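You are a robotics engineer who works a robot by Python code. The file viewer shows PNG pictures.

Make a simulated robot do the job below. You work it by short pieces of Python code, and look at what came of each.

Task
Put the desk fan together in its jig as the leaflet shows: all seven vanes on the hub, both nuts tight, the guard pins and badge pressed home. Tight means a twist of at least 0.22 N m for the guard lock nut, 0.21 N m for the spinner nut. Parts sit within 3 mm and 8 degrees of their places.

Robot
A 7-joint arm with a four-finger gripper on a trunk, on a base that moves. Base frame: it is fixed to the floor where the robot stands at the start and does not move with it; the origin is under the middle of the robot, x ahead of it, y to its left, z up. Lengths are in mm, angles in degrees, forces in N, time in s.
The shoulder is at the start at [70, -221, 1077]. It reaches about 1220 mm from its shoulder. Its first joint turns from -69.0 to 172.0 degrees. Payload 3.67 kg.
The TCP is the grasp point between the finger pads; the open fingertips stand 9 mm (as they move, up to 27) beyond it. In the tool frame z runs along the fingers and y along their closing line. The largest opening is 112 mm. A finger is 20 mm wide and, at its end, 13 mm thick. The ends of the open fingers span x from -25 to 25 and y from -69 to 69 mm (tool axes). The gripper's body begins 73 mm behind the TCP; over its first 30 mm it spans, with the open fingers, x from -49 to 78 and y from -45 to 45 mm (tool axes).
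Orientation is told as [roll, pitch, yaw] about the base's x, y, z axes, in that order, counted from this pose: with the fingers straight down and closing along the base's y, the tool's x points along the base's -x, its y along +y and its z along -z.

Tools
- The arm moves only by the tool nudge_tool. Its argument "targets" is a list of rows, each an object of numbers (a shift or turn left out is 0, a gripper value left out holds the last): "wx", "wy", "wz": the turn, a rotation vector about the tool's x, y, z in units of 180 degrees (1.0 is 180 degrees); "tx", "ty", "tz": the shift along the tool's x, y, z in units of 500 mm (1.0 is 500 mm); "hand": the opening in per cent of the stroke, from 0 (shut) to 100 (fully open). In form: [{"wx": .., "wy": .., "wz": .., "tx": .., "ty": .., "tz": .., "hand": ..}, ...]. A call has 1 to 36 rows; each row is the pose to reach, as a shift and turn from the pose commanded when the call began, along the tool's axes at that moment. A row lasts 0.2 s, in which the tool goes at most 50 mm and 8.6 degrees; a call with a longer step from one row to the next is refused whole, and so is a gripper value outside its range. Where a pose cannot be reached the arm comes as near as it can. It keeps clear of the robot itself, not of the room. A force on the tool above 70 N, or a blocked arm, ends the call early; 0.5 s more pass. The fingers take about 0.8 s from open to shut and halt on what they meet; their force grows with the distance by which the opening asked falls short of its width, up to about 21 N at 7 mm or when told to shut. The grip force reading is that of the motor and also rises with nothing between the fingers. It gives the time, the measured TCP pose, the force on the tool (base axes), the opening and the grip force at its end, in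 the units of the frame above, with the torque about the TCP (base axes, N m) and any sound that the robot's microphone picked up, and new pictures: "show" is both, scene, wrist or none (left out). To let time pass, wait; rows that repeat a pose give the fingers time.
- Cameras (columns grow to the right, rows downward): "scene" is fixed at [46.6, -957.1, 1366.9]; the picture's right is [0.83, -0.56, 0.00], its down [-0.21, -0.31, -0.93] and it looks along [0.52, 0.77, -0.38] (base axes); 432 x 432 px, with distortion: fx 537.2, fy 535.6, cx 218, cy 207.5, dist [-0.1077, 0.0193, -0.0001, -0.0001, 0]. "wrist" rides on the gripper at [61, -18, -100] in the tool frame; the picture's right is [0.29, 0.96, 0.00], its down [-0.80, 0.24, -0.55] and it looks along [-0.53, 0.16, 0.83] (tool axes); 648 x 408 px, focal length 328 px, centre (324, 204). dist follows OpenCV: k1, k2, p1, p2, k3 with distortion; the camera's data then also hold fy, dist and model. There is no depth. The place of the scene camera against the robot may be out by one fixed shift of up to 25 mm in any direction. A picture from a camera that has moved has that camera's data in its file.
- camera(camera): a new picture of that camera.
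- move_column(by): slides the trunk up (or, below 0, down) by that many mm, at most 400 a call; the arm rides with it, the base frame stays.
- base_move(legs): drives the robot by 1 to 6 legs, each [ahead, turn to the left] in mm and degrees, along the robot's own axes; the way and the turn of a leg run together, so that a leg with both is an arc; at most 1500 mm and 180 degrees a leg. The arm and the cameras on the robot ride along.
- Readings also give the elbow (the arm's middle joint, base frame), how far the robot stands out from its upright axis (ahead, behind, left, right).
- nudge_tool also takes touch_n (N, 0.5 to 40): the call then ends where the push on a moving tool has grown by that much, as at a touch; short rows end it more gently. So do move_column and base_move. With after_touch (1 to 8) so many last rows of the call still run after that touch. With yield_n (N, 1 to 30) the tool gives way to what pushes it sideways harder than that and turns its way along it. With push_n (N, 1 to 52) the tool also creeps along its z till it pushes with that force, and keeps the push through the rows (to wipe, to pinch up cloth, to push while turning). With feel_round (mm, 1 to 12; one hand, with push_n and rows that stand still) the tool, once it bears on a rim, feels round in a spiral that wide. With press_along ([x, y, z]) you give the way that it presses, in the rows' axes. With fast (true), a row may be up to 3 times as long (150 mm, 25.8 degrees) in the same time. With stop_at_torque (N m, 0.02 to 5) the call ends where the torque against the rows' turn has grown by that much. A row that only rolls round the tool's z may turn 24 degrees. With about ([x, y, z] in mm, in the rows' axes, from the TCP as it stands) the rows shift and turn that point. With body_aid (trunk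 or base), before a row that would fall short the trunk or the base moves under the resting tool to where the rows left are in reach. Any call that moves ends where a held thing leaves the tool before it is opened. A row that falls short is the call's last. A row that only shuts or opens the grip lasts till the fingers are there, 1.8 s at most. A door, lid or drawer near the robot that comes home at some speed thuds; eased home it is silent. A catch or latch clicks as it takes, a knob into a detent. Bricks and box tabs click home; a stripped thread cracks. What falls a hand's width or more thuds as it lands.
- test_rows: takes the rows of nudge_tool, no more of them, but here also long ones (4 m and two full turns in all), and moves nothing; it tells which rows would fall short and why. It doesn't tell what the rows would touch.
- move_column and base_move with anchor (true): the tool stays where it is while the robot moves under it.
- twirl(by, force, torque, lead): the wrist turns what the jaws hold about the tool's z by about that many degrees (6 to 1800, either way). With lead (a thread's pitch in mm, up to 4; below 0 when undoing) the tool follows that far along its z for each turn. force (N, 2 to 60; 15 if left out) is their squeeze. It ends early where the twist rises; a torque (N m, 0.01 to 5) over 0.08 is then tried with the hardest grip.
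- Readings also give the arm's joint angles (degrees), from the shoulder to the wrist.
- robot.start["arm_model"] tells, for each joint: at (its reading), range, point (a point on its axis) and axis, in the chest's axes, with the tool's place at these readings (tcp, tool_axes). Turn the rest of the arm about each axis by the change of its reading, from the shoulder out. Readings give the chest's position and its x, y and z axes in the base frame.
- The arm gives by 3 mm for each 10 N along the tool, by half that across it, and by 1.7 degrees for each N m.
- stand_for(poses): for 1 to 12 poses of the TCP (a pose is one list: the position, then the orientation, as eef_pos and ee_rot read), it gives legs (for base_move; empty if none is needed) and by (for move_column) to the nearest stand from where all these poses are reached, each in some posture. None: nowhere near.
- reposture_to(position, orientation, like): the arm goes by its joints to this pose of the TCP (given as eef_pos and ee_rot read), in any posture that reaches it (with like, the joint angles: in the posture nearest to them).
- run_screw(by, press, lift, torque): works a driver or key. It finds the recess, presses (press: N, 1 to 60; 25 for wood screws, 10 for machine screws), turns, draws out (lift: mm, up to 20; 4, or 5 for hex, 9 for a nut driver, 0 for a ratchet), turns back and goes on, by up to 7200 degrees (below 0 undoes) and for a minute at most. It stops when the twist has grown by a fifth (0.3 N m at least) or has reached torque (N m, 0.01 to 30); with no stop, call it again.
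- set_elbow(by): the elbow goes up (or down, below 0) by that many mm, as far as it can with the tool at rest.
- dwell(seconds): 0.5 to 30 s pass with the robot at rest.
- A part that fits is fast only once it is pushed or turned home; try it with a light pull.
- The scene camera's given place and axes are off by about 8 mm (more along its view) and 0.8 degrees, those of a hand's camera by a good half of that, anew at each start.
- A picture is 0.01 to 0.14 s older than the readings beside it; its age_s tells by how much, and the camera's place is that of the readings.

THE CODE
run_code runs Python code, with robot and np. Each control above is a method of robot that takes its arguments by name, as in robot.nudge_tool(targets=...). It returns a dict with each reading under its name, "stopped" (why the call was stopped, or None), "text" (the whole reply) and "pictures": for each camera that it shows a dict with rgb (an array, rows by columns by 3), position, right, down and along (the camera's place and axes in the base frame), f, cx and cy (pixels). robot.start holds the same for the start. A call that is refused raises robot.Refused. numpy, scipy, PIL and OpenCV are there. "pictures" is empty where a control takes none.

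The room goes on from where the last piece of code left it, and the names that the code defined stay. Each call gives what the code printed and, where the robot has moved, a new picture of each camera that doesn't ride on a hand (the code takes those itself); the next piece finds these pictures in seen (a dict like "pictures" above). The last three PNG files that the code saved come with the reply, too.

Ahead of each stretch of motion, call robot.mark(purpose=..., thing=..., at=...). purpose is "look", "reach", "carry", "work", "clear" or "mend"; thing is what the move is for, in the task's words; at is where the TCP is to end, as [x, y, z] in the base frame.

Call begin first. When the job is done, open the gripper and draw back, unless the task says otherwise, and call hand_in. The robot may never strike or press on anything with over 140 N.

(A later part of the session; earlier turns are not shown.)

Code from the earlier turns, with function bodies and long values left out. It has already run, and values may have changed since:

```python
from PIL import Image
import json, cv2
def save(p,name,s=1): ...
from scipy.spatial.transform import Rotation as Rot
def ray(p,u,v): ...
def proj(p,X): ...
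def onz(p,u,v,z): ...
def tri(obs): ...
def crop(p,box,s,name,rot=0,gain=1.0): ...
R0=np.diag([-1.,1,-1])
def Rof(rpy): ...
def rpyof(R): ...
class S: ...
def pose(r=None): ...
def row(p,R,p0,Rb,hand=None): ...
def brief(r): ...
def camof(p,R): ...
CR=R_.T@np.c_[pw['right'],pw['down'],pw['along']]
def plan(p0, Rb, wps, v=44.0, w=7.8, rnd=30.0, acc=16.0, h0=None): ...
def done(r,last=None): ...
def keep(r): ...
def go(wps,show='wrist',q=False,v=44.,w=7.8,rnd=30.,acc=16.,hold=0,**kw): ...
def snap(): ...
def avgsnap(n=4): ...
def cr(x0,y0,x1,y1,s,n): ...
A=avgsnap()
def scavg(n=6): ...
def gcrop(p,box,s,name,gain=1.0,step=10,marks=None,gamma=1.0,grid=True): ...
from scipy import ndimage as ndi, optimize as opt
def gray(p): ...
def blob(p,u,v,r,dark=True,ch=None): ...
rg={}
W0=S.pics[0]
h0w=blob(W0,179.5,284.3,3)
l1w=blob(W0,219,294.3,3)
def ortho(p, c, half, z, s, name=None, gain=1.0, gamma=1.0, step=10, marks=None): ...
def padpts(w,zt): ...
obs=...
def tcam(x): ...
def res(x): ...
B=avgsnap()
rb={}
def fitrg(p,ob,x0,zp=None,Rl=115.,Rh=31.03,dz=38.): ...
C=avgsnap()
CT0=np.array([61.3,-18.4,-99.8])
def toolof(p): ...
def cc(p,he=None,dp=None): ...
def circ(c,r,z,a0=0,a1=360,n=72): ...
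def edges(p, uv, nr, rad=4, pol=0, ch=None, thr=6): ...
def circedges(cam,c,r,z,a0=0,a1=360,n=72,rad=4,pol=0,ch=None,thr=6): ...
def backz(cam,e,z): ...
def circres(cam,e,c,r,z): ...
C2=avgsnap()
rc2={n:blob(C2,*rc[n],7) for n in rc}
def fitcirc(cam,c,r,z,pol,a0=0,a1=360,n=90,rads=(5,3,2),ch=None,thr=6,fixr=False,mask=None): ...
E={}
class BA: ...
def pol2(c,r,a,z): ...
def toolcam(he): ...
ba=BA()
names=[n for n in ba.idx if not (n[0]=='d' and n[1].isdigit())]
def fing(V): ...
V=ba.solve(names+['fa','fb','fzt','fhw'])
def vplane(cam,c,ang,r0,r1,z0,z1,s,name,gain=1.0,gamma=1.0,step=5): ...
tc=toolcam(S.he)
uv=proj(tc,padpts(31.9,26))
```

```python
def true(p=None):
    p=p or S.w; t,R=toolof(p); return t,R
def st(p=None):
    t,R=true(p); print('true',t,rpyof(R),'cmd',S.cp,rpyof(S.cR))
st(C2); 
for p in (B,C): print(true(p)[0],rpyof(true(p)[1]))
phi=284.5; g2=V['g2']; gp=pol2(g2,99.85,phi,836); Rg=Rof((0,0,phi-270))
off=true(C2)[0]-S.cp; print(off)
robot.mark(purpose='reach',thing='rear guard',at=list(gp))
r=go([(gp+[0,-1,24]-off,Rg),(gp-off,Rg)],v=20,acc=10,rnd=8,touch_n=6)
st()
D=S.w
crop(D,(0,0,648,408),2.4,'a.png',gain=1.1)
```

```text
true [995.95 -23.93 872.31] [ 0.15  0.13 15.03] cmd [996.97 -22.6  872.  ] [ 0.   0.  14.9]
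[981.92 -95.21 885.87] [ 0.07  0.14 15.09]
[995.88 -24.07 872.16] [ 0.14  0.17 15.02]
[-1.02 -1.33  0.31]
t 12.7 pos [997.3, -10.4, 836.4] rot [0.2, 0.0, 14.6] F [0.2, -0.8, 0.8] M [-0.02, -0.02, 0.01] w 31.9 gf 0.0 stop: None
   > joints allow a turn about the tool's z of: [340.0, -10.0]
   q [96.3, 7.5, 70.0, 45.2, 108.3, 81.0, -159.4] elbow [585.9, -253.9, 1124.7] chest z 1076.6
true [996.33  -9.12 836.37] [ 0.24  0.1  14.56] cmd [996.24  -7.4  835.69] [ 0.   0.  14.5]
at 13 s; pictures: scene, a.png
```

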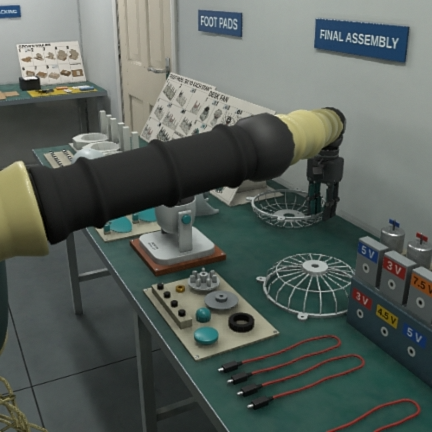

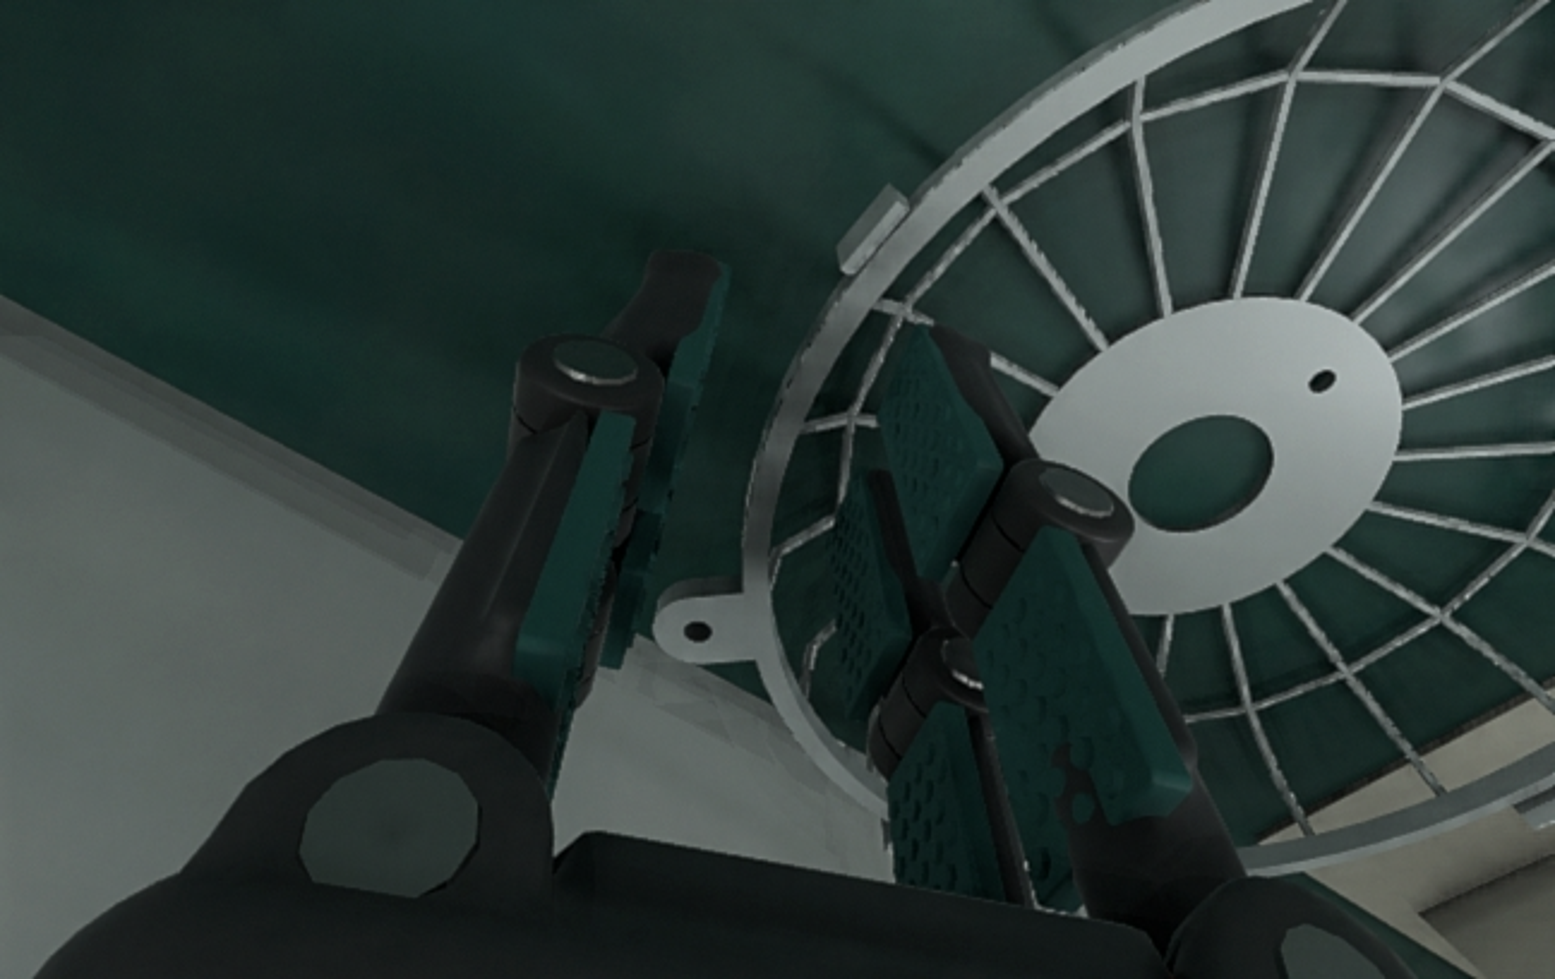

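```python
def grip(h,n=1,show='wrist',**kw):
    r=robot.nudge_tool(targets=[dict(hand=float(h))]*n,show=show,**kw); S.hand=h
    done(r,(S.cp,S.cR)); brief(r); return r
r=grip(0,2)
G0=S.w
robot.mark(purpose='carry',thing='rear guard',at=[520,48,965])
r=go([(S.cp+[-3,0,60],Rg)],v=30,acc=10,hold=2)
G1=avgsnap(); st()
crop(G0,(0,0,648,408),2,'a.png',gain=1.1)
crop(G1,(0,0,648,408),2,'b.png',gain=1.1)
```

```text
t 13.4 pos [997.5, -10.7, 835.9] rot [0.2, 0.0, 14.7] F [-0.1, -0.3, -0.4] M [0.01, 0.01, 0.0] w 7.7 gf 20.8 stop: None
   > mean force: [-0.17, -0.02, 0.12]
   > joints allow a turn about the tool's z of: [340.0, -10.0]
   q [96.3, 7.5, 70.0, 45.2, 108.3, 81.0, -159.5] elbow [587.0, -256.9, 1121.1] chest z 1076.6
t 15.0 pos [994.8, -8.7, 895.8] rot [0.1, 0.1, 14.6] F [-0.5, 0.1, -1.9] M [-0.07, -0.03, -0.01] w 7.7 gf 21.2 stop: None
   > mean force: [-0.24, 0.06, -0.67]
   > joints allow a turn about the tool's z of: [340.0, -10.0]
   q [100.1, 7.7, 69.6, 45.8, 110.7, 83.8, -159.4] elbow [582.1, -256.7, 1155.1] chest z 1076.5
true [995.24  -8.84 894.1 ] [ 0.18  0.15 14.46] cmd [993.24  -7.4  895.69] [ 0.   0.  14.5]
at 15 s; pictures: scene, a.png, b.png
```

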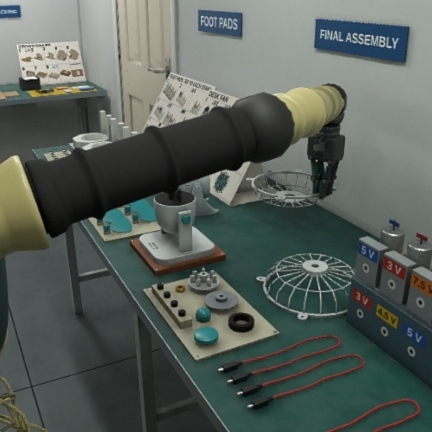

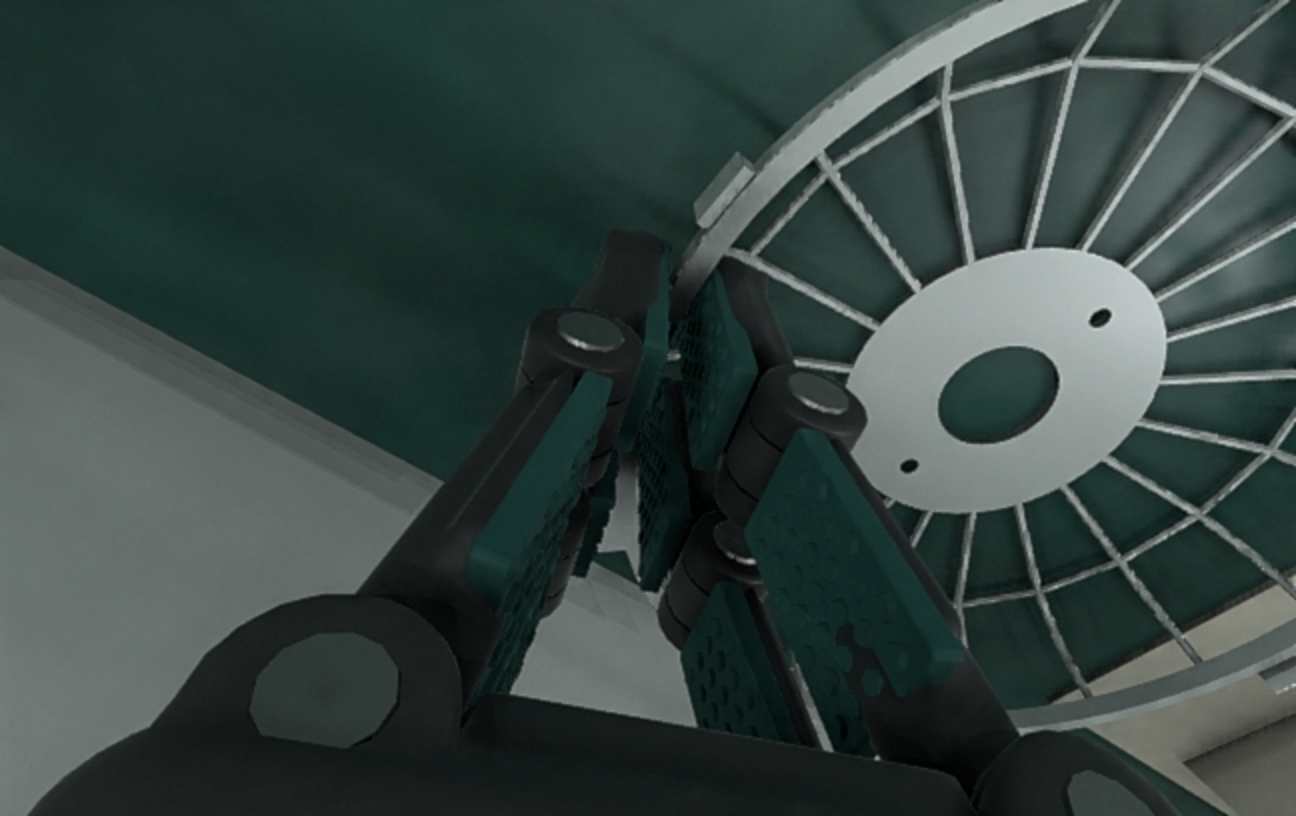

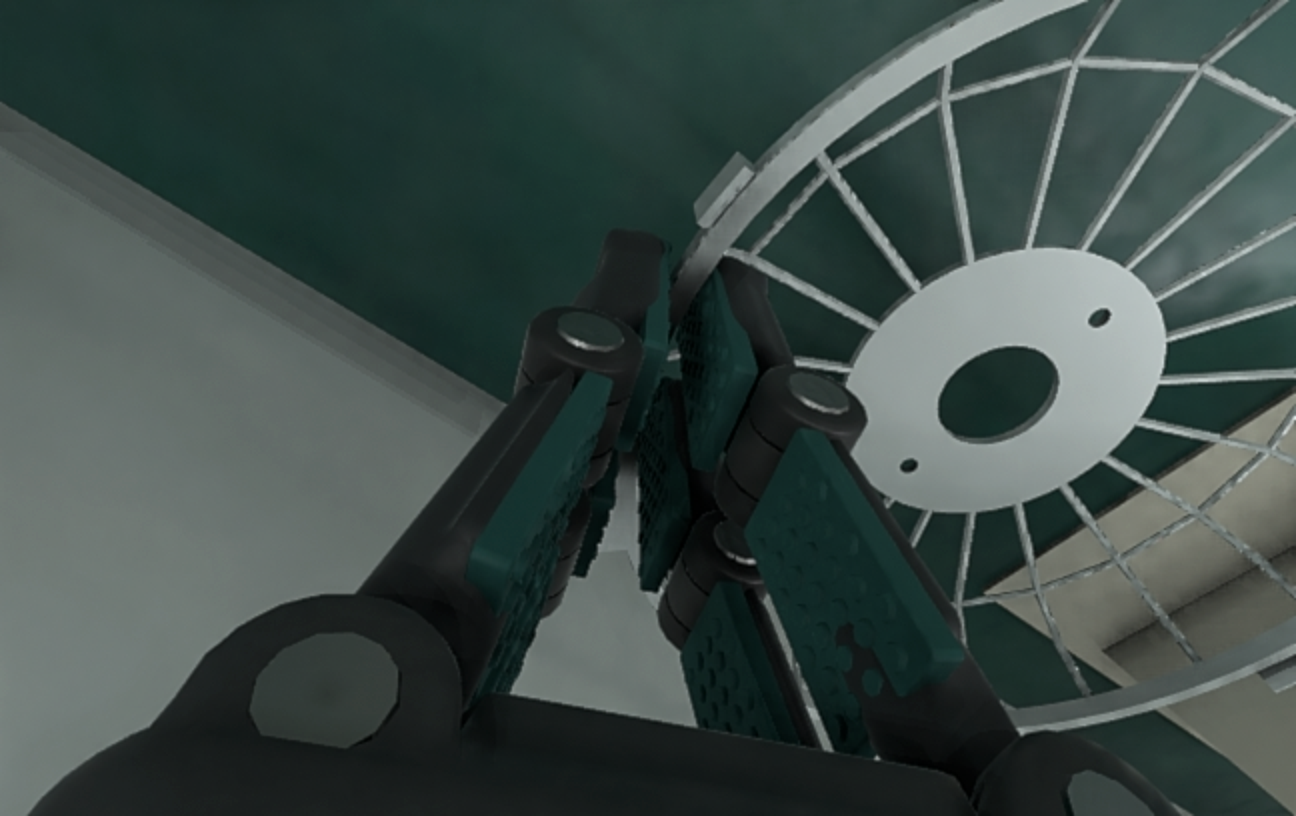

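```python
GEO=dict(hole=16.01,plate=42.59,ri=98.98,ro=103.74,dz=37.51,Rl=113.89,Rh=30.7)
def xcam(cam,t,R):
    # camera expressed in the frame (t,R)
    o=dict(cam); o['position']=R.T@(cam['position']-t)
    for k in('right','down','along'): o[k]=R.T@cam[k]
    return o
def fit_rg_inhand(p,t0,R0_,ri=True):
    cam=toolcam(S.he); cam['rgb']=p['rgb']; x=np.zeros(6)
    def fr(x): return xcam(cam,t0+x[:3],Rot.from_rotvec(np.radians(x[3:])).as_matrix()@R0_)
    for rad in(4,2):
        c=fr(x); Es=[(circedges(c,(0,0),GEO[k],z,n=120,rad=rad,pol=pol),GEO[k],z,pol) for k,z,pol in(('hole',0,1),('plate',0,-1),('ri',GEO['dz'],1),('ro',GEO['dz'],-1))]
        hs=[(blob(p,*proj(c,[s_*GEO['Rh'],0,0])[0],7 if s_>0 else 6),s_) for s_ in(1,-1)]
        def f(x):
            c=fr(x); return np.concatenate([circres(c,e,(0,0),r_,z)+0.2*pol for e,r_,z,pol in Es]+[3*(proj(c,[s_*GEO['Rh'],0,0])[0]-h) for h,s_ in hs])
        s=opt.least_squares(f,x,loss='cauchy',f_scale=0.4); x=s.x
    print('fit',x,'inl',(np.abs(s.fun)<.5).mean().round(2),s.fun[-4:]/3)
    return t0+x[:3],Rot.from_rotvec(np.radians(x[3:])).as_matrix()@R0_
def Rz(a): return Rot.from_euler('z',a,degrees=True).as_matrix()
t,R=true(D)
t0=R.T@(np.array([*g2[:2],V['zp']])-t); Rr=R.T@Rz(g2[2]-45)
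print(t0)
for p in (D,G0,G1):
    gt,gR=fit_rg_inhand(p,t0,Rr) if p is not D else (t0,Rr)
    print(gt,rpyof(true(p)[1]@gR@R0))
cW=cc(W0)
for z in (905,910,915,920):
    a,b=onz(cW,183.5,202,z),onz(cW,233.2,217.8,z); print(z,a,b,np.linalg.norm(a-b),(a+b)/2,np.degrees(np.arctan2(*(b-a)[1::-1])))
c,r_,e,rms,n=fitcirc(cW,(612,77),43.5,912,1,rads=(6,3,2)); print(c,r_,rms,len(e),n)
gcrop(W0,(170,150,260,255),10,'a.png',1.5,gamma=0.6,marks=[(e,'red')])
```

```text
[  0.77 100.28  53.28]
[  0.77 100.28  53.28] [  0.     0.   172.84]
fit [-0.63 -0.73  0.24 -0.11 -0.13  0.13] inl 0.91 [-0.05  0.19  0.09 -0.06]
[ 0.14 99.55 53.52] [ -0.14   0.06 172.74]
fit [-0.68 -0.65  0.48 -0.07 -0.12  0.18] inl 0.91 [-0.06  0.18  0.09 -0.08]
[ 0.09 99.62 53.76] [ -0.03   0.07 172.55]
905 [610.9   36.59 905.  ] [617.31 100.71 905.  ] 64.44560670926349 [614.1   68.65 905.  ] 84.28956074202236
910 [607.02  38.14 910.  ] [613.34 101.34 910.  ] 63.5206724549907 [610.18  69.74 910.  ] 84.28956074202245
915 [603.14  39.68 915.  ] [609.37 101.97 915.  ] 62.5957382007179 [606.26  70.83 915.  ] 84.28956074202242
920 [599.27  41.23 920.  ] [605.4 102.6 920. ] 61.67080394644512 [602.33  71.92 920.  ] 84.2895607420224
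[607.85  70.57] 46.840827427796405 0.26608864083275324 73 74
at 15 s; pictures: a.png
```

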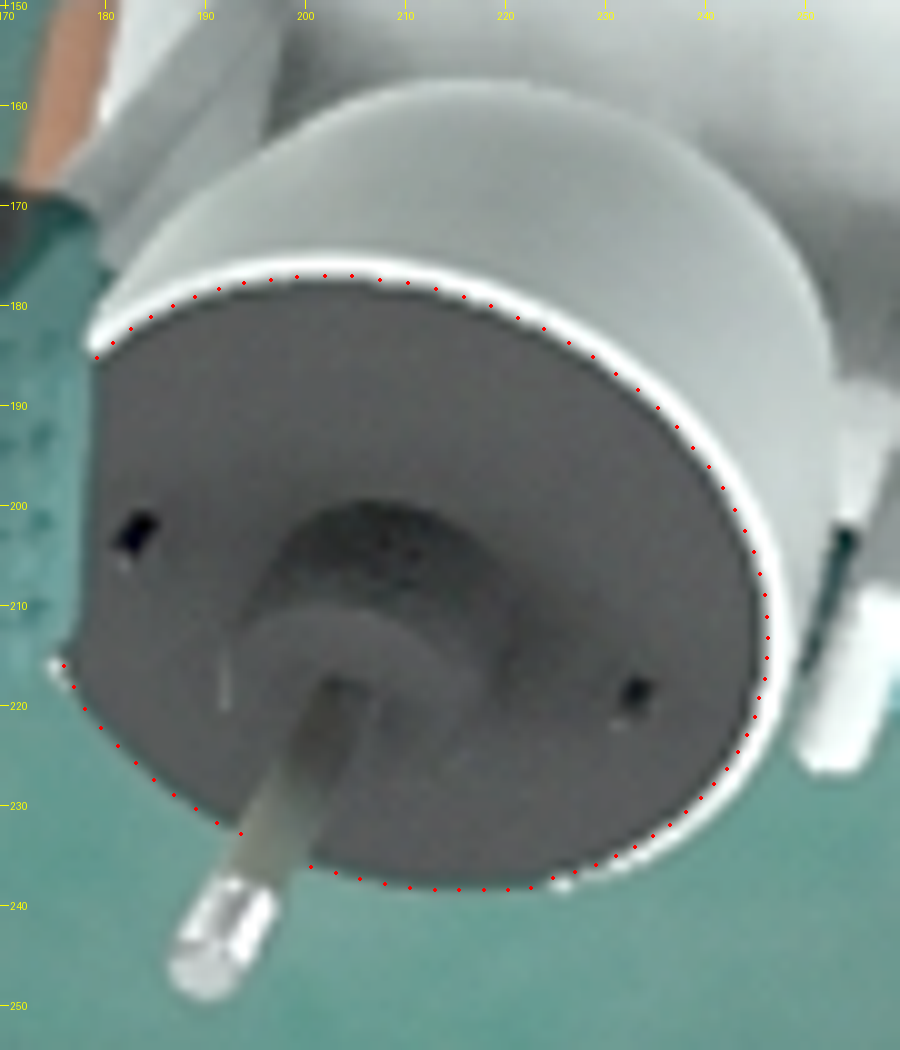

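```python
def gop(pt,wps,show='wrist',q=False,v=36.,w=6.5,rnd=30.,acc=14.,hold=0,**kw):
    # waypoints are for the point pt (tool frame)
    pt=np.array(pt,float)
    pts=[(p-R@pt,R,h) for p,R,h in plan(S.cp+S.cR@pt,S.cR,wps,v,w,rnd,acc)]
    return run(pts+[pts[-1]]*hold,show,q,any(len(x)>2 and x[2] is not None for x in wps),**kw)
def run(pts,show='wrist',q=False,usehand=False,**kw):
    while pts:
        ch,pts=pts[:36],pts[36:]
        rows=[row(p,R,S.cp,S.cR,h if usehand else None) for p,R,h in ch]
        r=robot.nudge_tool(targets=rows,show=show if not pts else 'none',**kw)
        if usehand: S.hand=ch[-1][2]
        done(r,ch[-1])
        if r['stopped']: break
    if not q: brief(r)
    return r
def vcam(p,R):
    c=toolcam(S.he); o=dict(c); o['position']=np.array(p,float)+R@c['position']
    for k in('right','down','along'): o[k]=R@c[k]
    return o
Rs=Rof((0,0,-60)); cs=np.array([770,75,1012.])
print(cs-Rs@gt,proj(vcam(cs-Rs@gt,Rs),[[602,72,920],[602,72,990],[647,72,920],[557,72,920],[602,117,920],[602,27,920]]))
robot.mark(purpose='carry',thing='rear guard',at=[505,48,978])
r=gop(gt,[((925,85,975),Rof((0,0,-5))),(cs,Rs)],rnd=60,hold=1)
H1=avgsnap(); st()
crop(H1,(0,0,648,408),2.4,'a.png',gain=1.2)
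```

```text
[ 683.77   25.11 1065.76] [[ 288.94  -59.23]
 [ 272.59  -79.12]
 [ 340.08    5.76]
 [ 227.38 -137.48]
 [ 346.72 -133.08]
 [ 240.67    2.48]]
t 18.3 pos [684.6, 23.0, 1066.9] rot [-0.1, 0.4, -60.1] F [0.2, -0.5, -1.3] M [0.0, 0.09, 0.05] w 7.7 gf 21.3 stop: None
   > joints allow a turn about the tool's z of: [250.0, -120.0]
   q [127.7, 23.6, 65.9, 100.8, 123.1, 78.2, -53.6] elbow [467.3, -398.5, 1365.6] chest z 1077.0
true [ 684.12   22.58 1065.18] [ -0.08   0.37 -60.15] cmd [ 683.77   25.11 1065.76] [  0.   0. -60.]
at 18 s; pictures: scene, a.png
```

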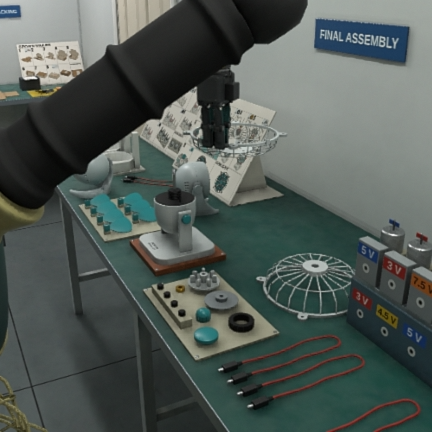

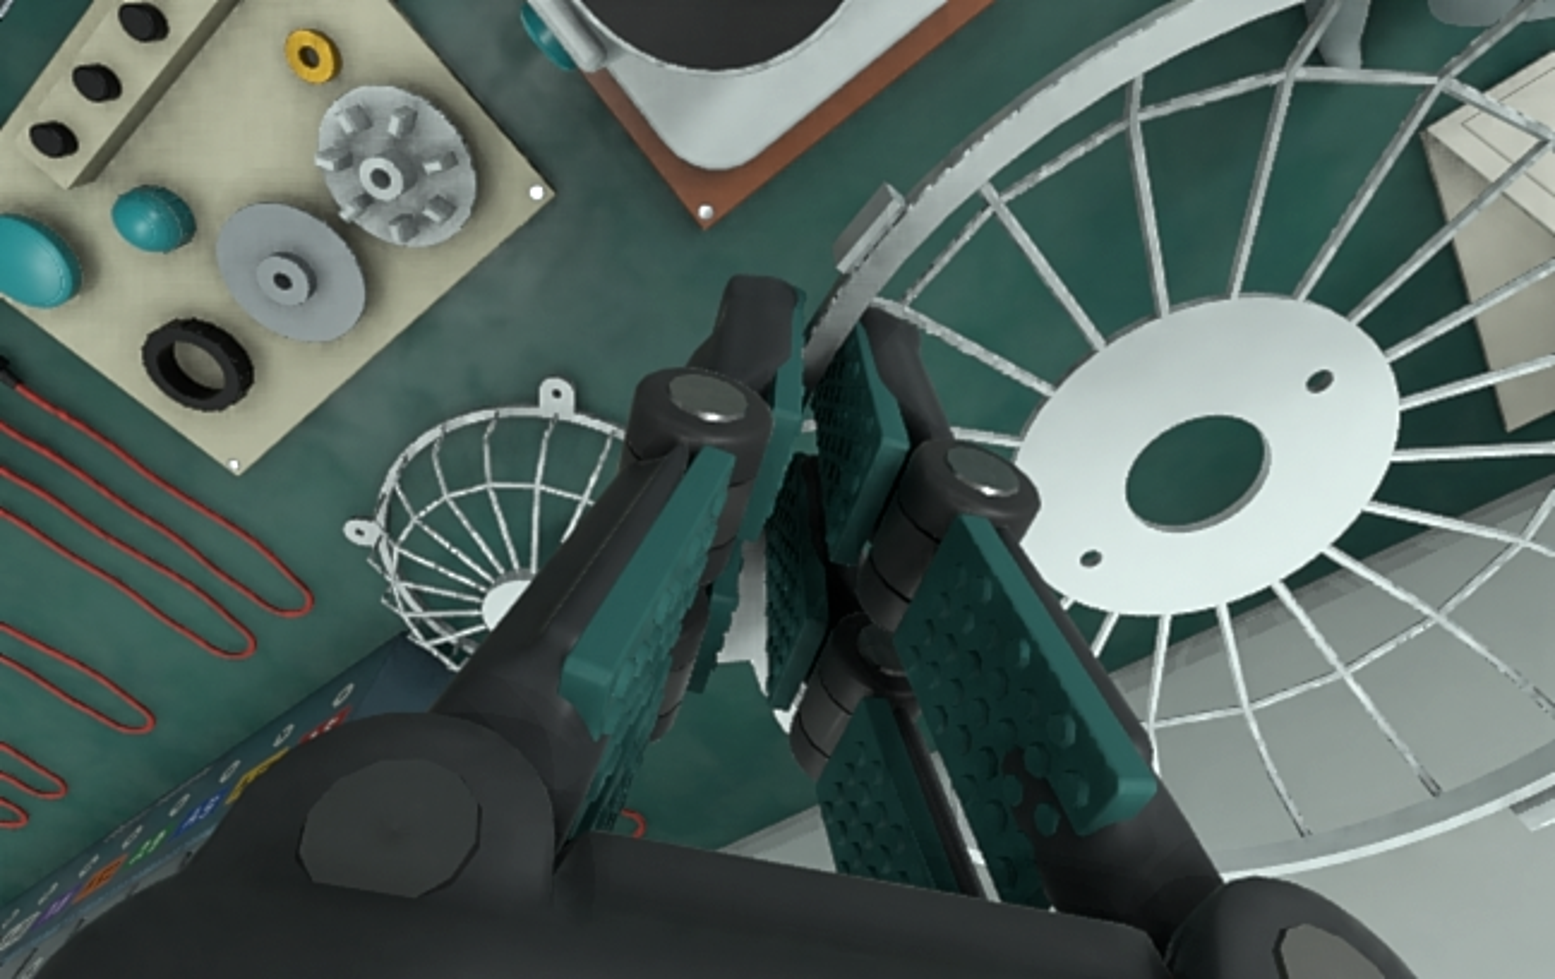

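```python
yaw_guard_rel=rpyof(Rof((0,0,0))@gR@R0)[2]; print(yaw_guard_rel)
yw=84-yaw_guard_rel+360 if 84-yaw_guard_rel<-180 else 84-yaw_guard_rel; print(yw)
Rh_=Rof((0,0,yw))
M=np.array([602,72.])
def motorpts(cam): return [(proj(cam,circ(M,46,920)),'red'),(proj(cam,circ(M,15,942)),'yellow'),(proj(cam,[pol2(M,30.7,84,922),pol2(M,30.7,264,922),[*M,990]]),'blue')]
for nm,cs in (('a.png',(602,72,1012)),('b.png',(640,90,1012))):
    cam=vcam(np.array(cs)-Rh_@gt,Rh_)
    gcrop(H1,(200,0,648,340),3,nm,marks=motorpts(cam),step=20)
```

```text
158.0974355086497
-74.09743550864971
at 18 s; pictures: a.png, b.png
```

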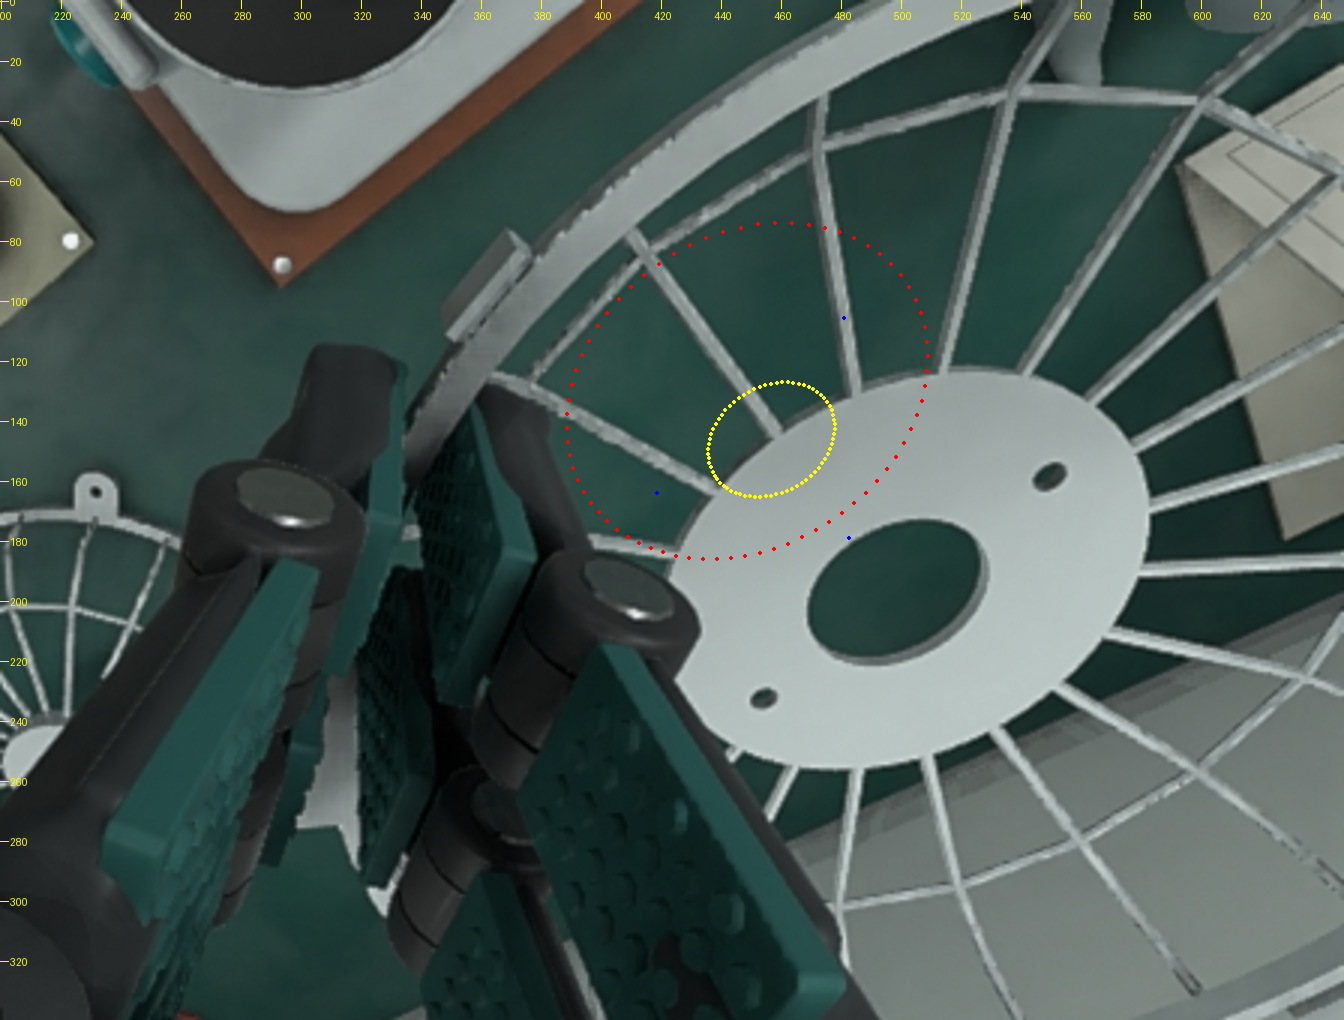

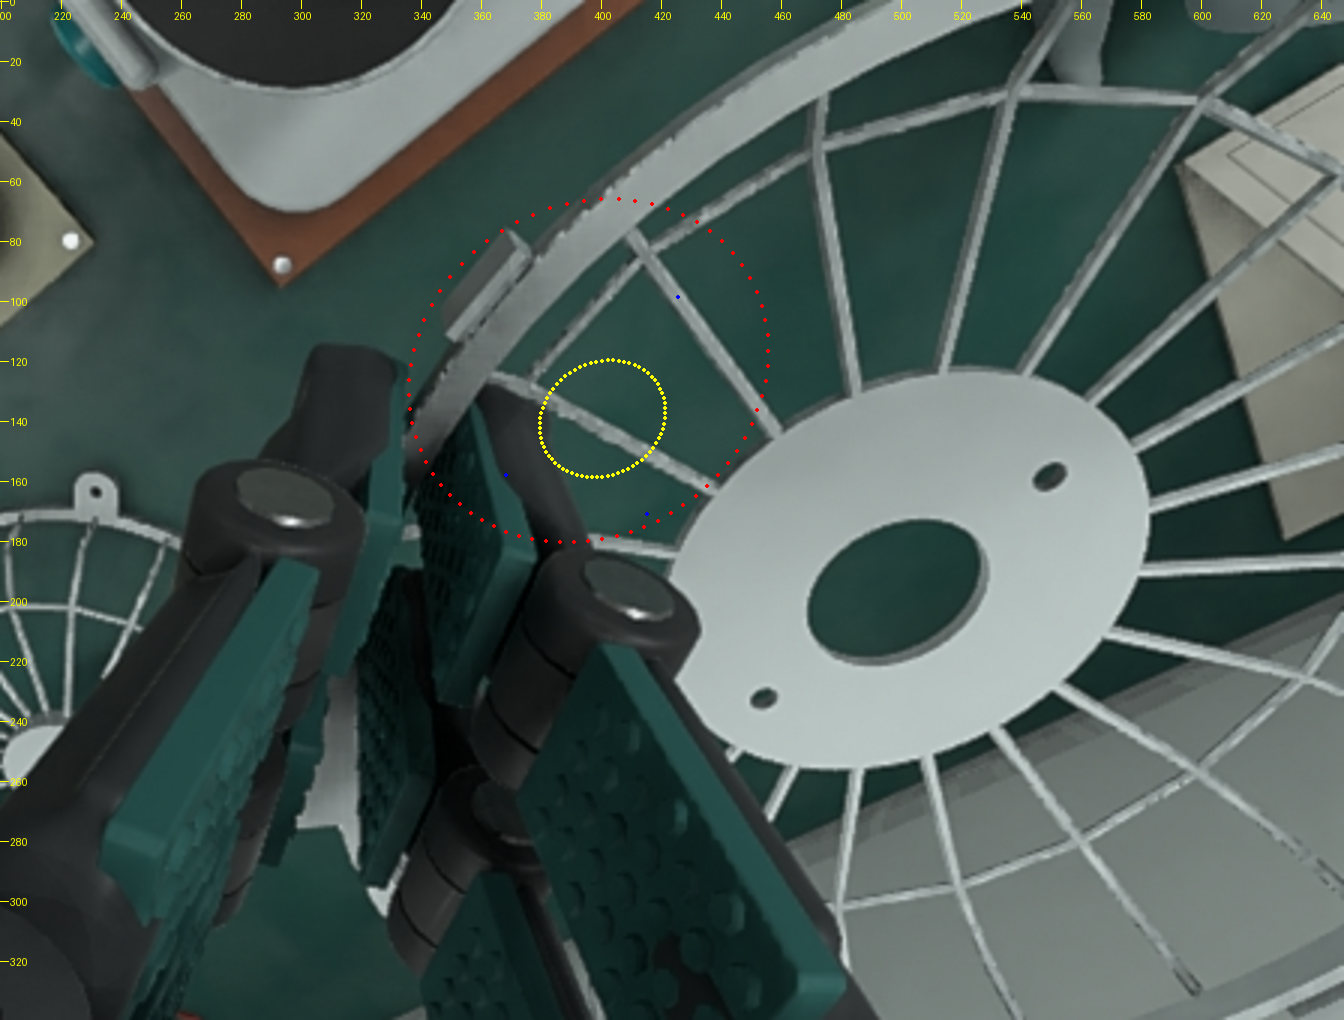

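```python
def onaxis(cam,uv,M):
    o,d=ray(cam,*uv); k=((np.array(M[:2])-o[:2])@d[:2])/(d[:2]@d[:2]); return o+k*d
tip=onaxis(cc(W0),(190.3,246.3),M); print(tip)
assert tip[2]<998
r=gop(gt,[((602,72,1012),Rh_)],hold=1)
H2=avgsnap(); st()
gcrop(H2,(330,30,600,260),5.5,'a.png',1.3,gamma=0.7,marks=motorpts(cc(H2)))
crop(H2,(0,0,648,408),2,'b.png',gain=1.2)
```

```text
[602.17  72.63 988.  ]
t 20.1 pos [506.8, 42.2, 1065.7] rot [0.1, -0.1, -74.0] F [0.4, -0.5, 0.0] M [0.0, 0.05, -0.02] w 7.1 gf 20.8 stop: None
   > joints allow a turn about the tool's z of: [230.0, -160.0]
   q [137.6, 24.6, 67.0, 121.9, 127.9, 70.3, -24.5] elbow [410.0, -405.5, 1426.8] chest z 1076.9
true [ 506.12   42.18 1064.93] [  0.13   0.01 -74.08] cmd [ 506.22   44.61 1065.76] [  0.    0.  -74.1]
at 20 s; pictures: scene, a.png, b.png
```

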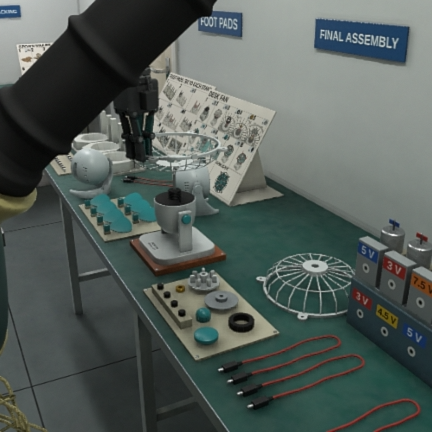

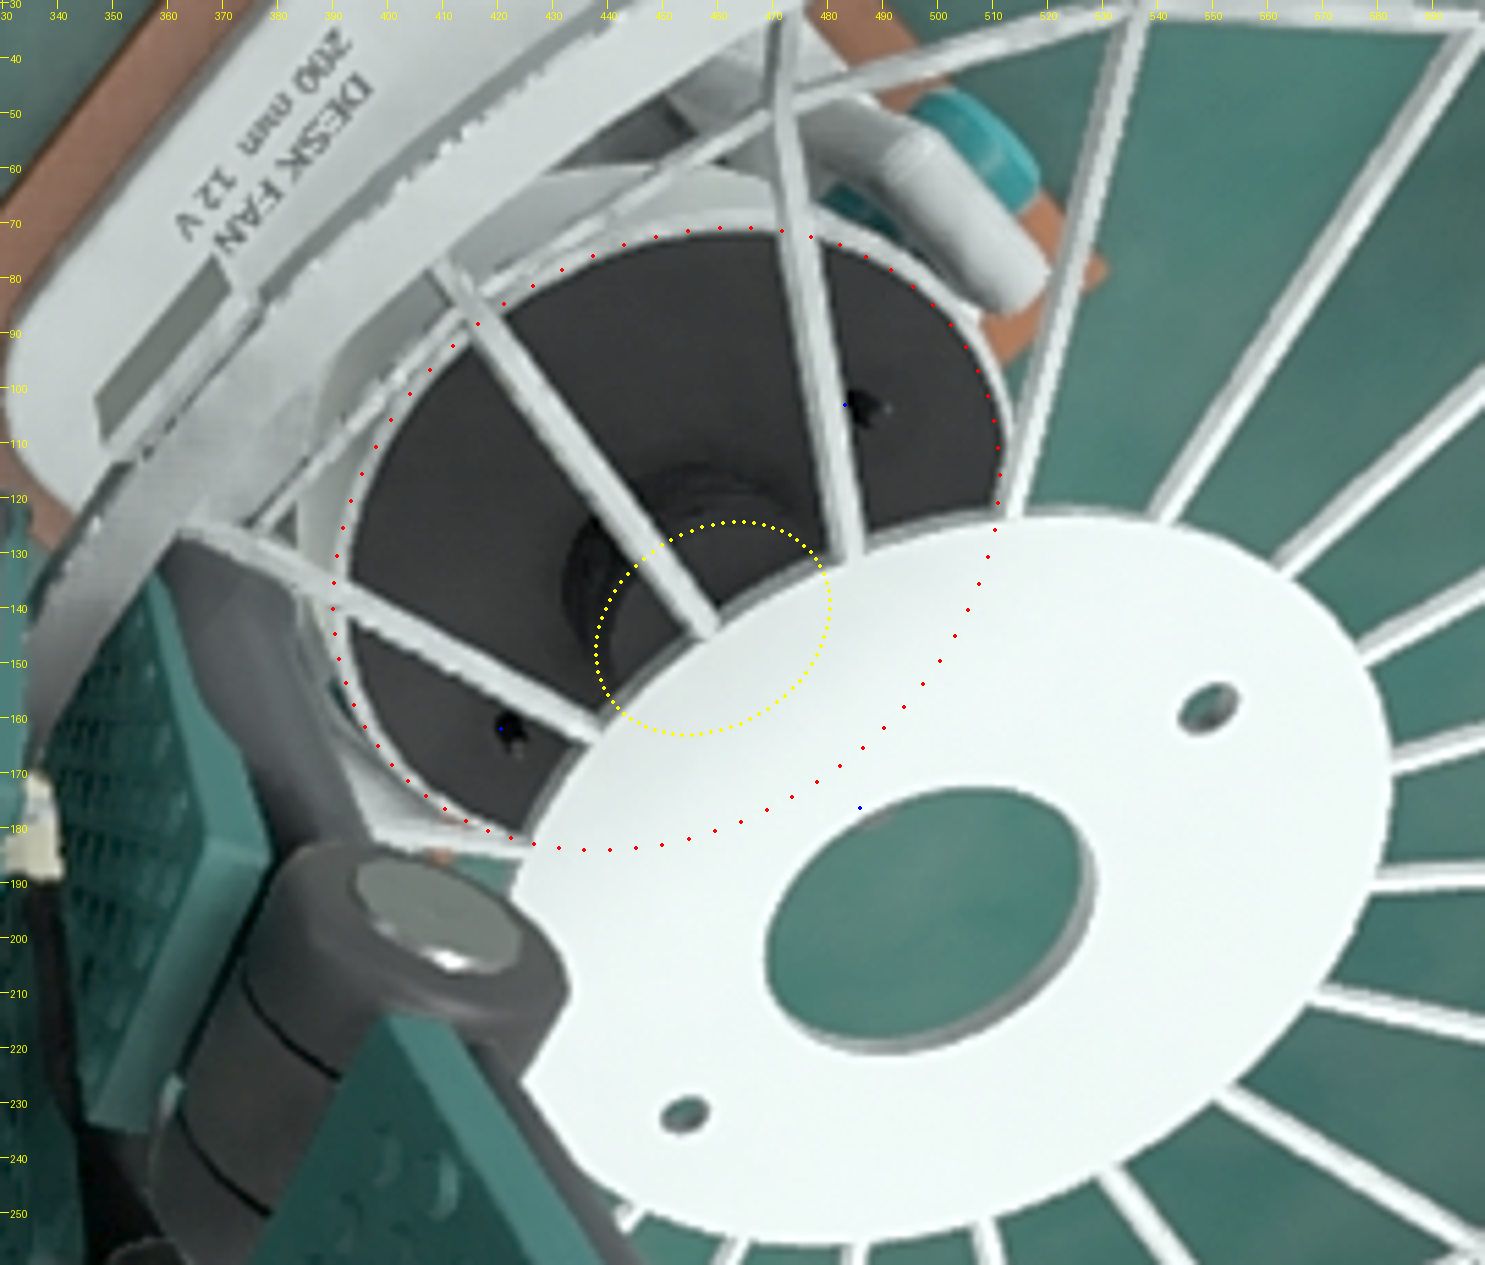

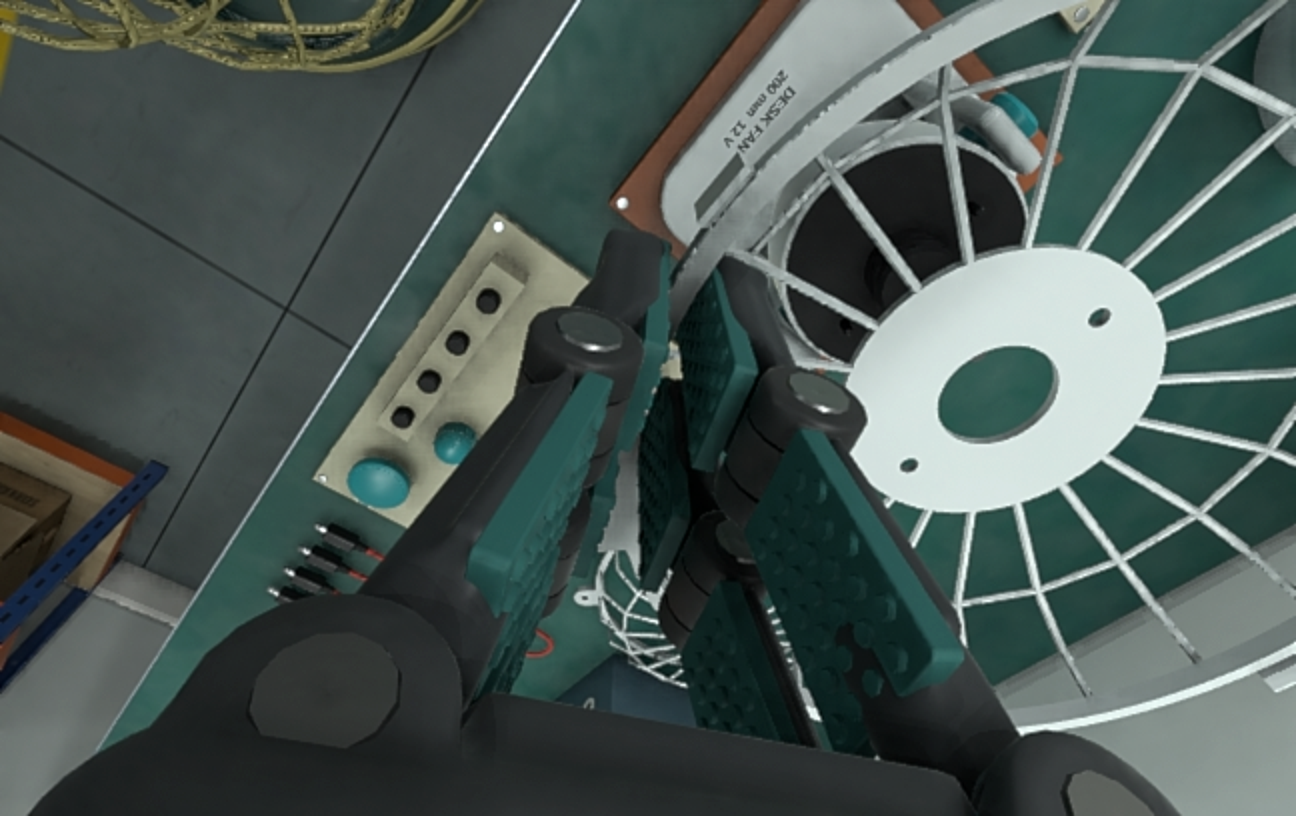

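```python
ba.var('M',[603,72]); ba.var('zf',920); ba.var('rf',45.5); ba.var('ja',84); ba.var('pegh',2.5,1)
for p in (W0,H1,H2):
    cam=cc(p); c,r_,e,rms,n=fitcirc(cam,M,45.7,920,1,rads=(4,2,2),n=120,thr=15,fixr=p is H1); print(c,r_,rms,len(e),n)
    ba.circle(p,e,lambda V:(V['M'],V['rf'],V['zf']),1)
for p,pe in ((W0,[(233.2,218.5),(183.2,203)]),(H2,[(485.8,103.8),(422.2,162.3)])):
    for i,uv in enumerate(pe):
        b=blob(p,*uv,4) if not(p is H2 and i==0) else np.array(uv); print(b)
        ba.point(p,b,lambda V,i=i:pol2(V['M'],V['Rh'],V['ja']+180*i,V['zf']+V['pegh']),0.6)
scr={'jRF':[(W0,382/2,187/2),(H2,622/2,203/2)],'tLF':[(W0,308/2,79/2),(H2,498/2,226/2)],'vRF':[(W0,696/2,236/2),(H2,1080/2,14/2)]}
for n,L_ in scr.items():
    o=[(cc(p),*blob(p,u,v,4,dark=False)) for p,u,v in L_]; X,e_=tri(o); print(n,X,e_)
    ba.var(n,X)
    for (p,_,_),(c_,u,v) in zip(L_,o): ba.point(p,(u,v),lambda V,n=n:V[n],0.6)
names=['he','bias','Rh','zp','M','zf','rf','ja','pegh','jRF','tLF','vRF','d0','d%d'%H1['i'],'d%d'%H2['i']]
V=ba.solve(names)
```

```text
[601.57  72.32] 45.72760639019297 0.26664506897882806 91 92
[603.93  72.48] 45.7 0.10976157545008923 32 32
[602.93  72.92] 45.540108551345384 0.17551526193029365 74 77
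[233.1  218.89]
[183.24 202.77]
[485.8 103.8]
[422.29 161.87]
jRF [513.39  -1.44 786.29] [0.34, 0.34]
tLF [459.41 -55.4  777.86] [0.18, 0.18]
vRF [ 306.62   69.87 1445.12] [50.1, 50.1]
he [ 4.77 -1.24  0.44  0.44  0.1   0.23] +- [0.34 0.23 0.88 0.04 0.04 0.07]
bias 0.17 +- 0.06
Rh 30.75 +- 0.12
zp 782.81 +- 1.07
M [604.12  72.13] +- [0.39 0.27]
zf 917.37 +- 1.04
rf 46.13 +- 0.11
ja 83.33 +- 0.62
pegh 2.89 +- 0.47
jRF [512.87  -0.59 789.43] +- [1.15 1.36 4.56]
tLF [459.35 -53.93 781.31] +- [0.74 1.62 3.98]
vRF [-1.61e+09 -8.64e+08  3.32e+09] +- [0. 0. 0.]
d0 [ 0.2  -0.04  0.02  0.04 -0.03  0.01] +- [0.3  0.28 0.28 0.04 0.04 0.04]
d16 [ 0.09 -0.02  0.05 -0.   -0.   -0.  ] +- [0.29 0.24 0.3  0.04 0.04 0.04]
d18 [-0.18 -0.    0.06 -0.04  0.03 -0.01] +- [0.24 0.25 0.27 0.04 0.04 0.04]
cost 641.7 n 839
at 20 s; pictures: none, as the robot has not moved
```

```python
ba.terms=ba.terms[:-2]; ba.x0[ba.idx['vRF']]=[0,0,0]; ba.pri.append(('vRF',np.zeros(3),np.ones(3)))
# jig's heading from its two front screws
jl=blob(W0,603/2,277/2,4,dark=False)
ba.var('jw',168); ba.point(W0,jl,lambda V:pol2(V['jRF'],V['jw'],V['ja'],V['jRF'][2]),0.5)
V=ba.solve(['he','bias','Rh','zp','M','zf','rf','ja','pegh','jRF','tLF','jw'])
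S.he=V['he'].copy()
for k in GEO: GEO[k]=V[k]
gt,gR=fit_rg_inhand(H2,gt,gR); print(gt)
t,R=true(H2); print('guard now',t+R@gt,rpyof(R@gR@R0))
```

```text
he [ 4.47 -1.18  0.69  0.46  0.14  0.2 ] +- [0.35 0.23 0.88 0.04 0.04 0.07]
bias 0.17 +- 0.06
Rh 30.76 +- 0.12
zp 782.39 +- 1.09
M [604.18  72.1 ] +- [0.4  0.27]
zf 917.08 +- 1.05
rf 46.13 +- 0.11
ja 83.38 +- 0.35
pegh 2.89 +- 0.47
jRF [512.97  -0.68 788.92] +- [1.13 1.3  4.33]
tLF [459.47 -54.17 780.65] +- [0.73 1.61 3.98]
jw 165.3 +- 1.7
cost 203.0 n 840
fit [-0.53  0.18  0.98  0.07  0.03 -0.11] inl 0.91 [ 0.17 -0.01  0.01  0.08]
[-0.44 99.8  54.74]
guard now [ 602.33   69.18 1010.41] [ 0.04  0.21 84.13]
at 20 s; pictures: none, as the robot has not moved
```

```python
def sync(p=None):
    S.cp,S.cR=true(p)
M=V['M'].copy(); ZF=V['zf']; JA=V['ja']
sync(H2)
Rt=Rz(JA)@gR.T
r=gop(gt,[((*M,995),Rt),((*M,950),Rt)],v=20,acc=8,rnd=10,hold=1)
H3=avgsnap(); t,R=true(H3); print('guard now',t+R@gt,rpyof(R@gR@R0))
def motorpts(cam): return [(proj(cam,circ(M,46.1,ZF)),'red'),(proj(cam,circ(M,15,ZF+22,n=36)),'yellow'),(proj(cam,[pol2(M,30.7,JA,ZF+3),pol2(M,30.7,JA+180,ZF+3),[*M,986]]),'blue')]
gcrop(H3,(380,80,620,290),6,'a.png',1.1,gamma=0.6,marks=motorpts(cc(H3)))
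```

```text
t 21.8 pos [506.2, 48.0, 1006.3] rot [0.2, 0.3, -74.9] F [-0.1, -0.4, 0.1] M [-0.02, 0.12, -0.03] w 7.6 gf 21.0 stop: None
   > joints allow a turn about the tool's z of: [230.0, -160.0]
   q [134.6, 22.6, 64.0, 124.3, 123.0, 64.6, -20.7] elbow [430.8, -393.1, 1411.4] chest z 1076.9
guard now [603.71  74.26 950.21] [ 0.01 -0.11 83.3 ]
at 22 s; pictures: scene, a.png
```

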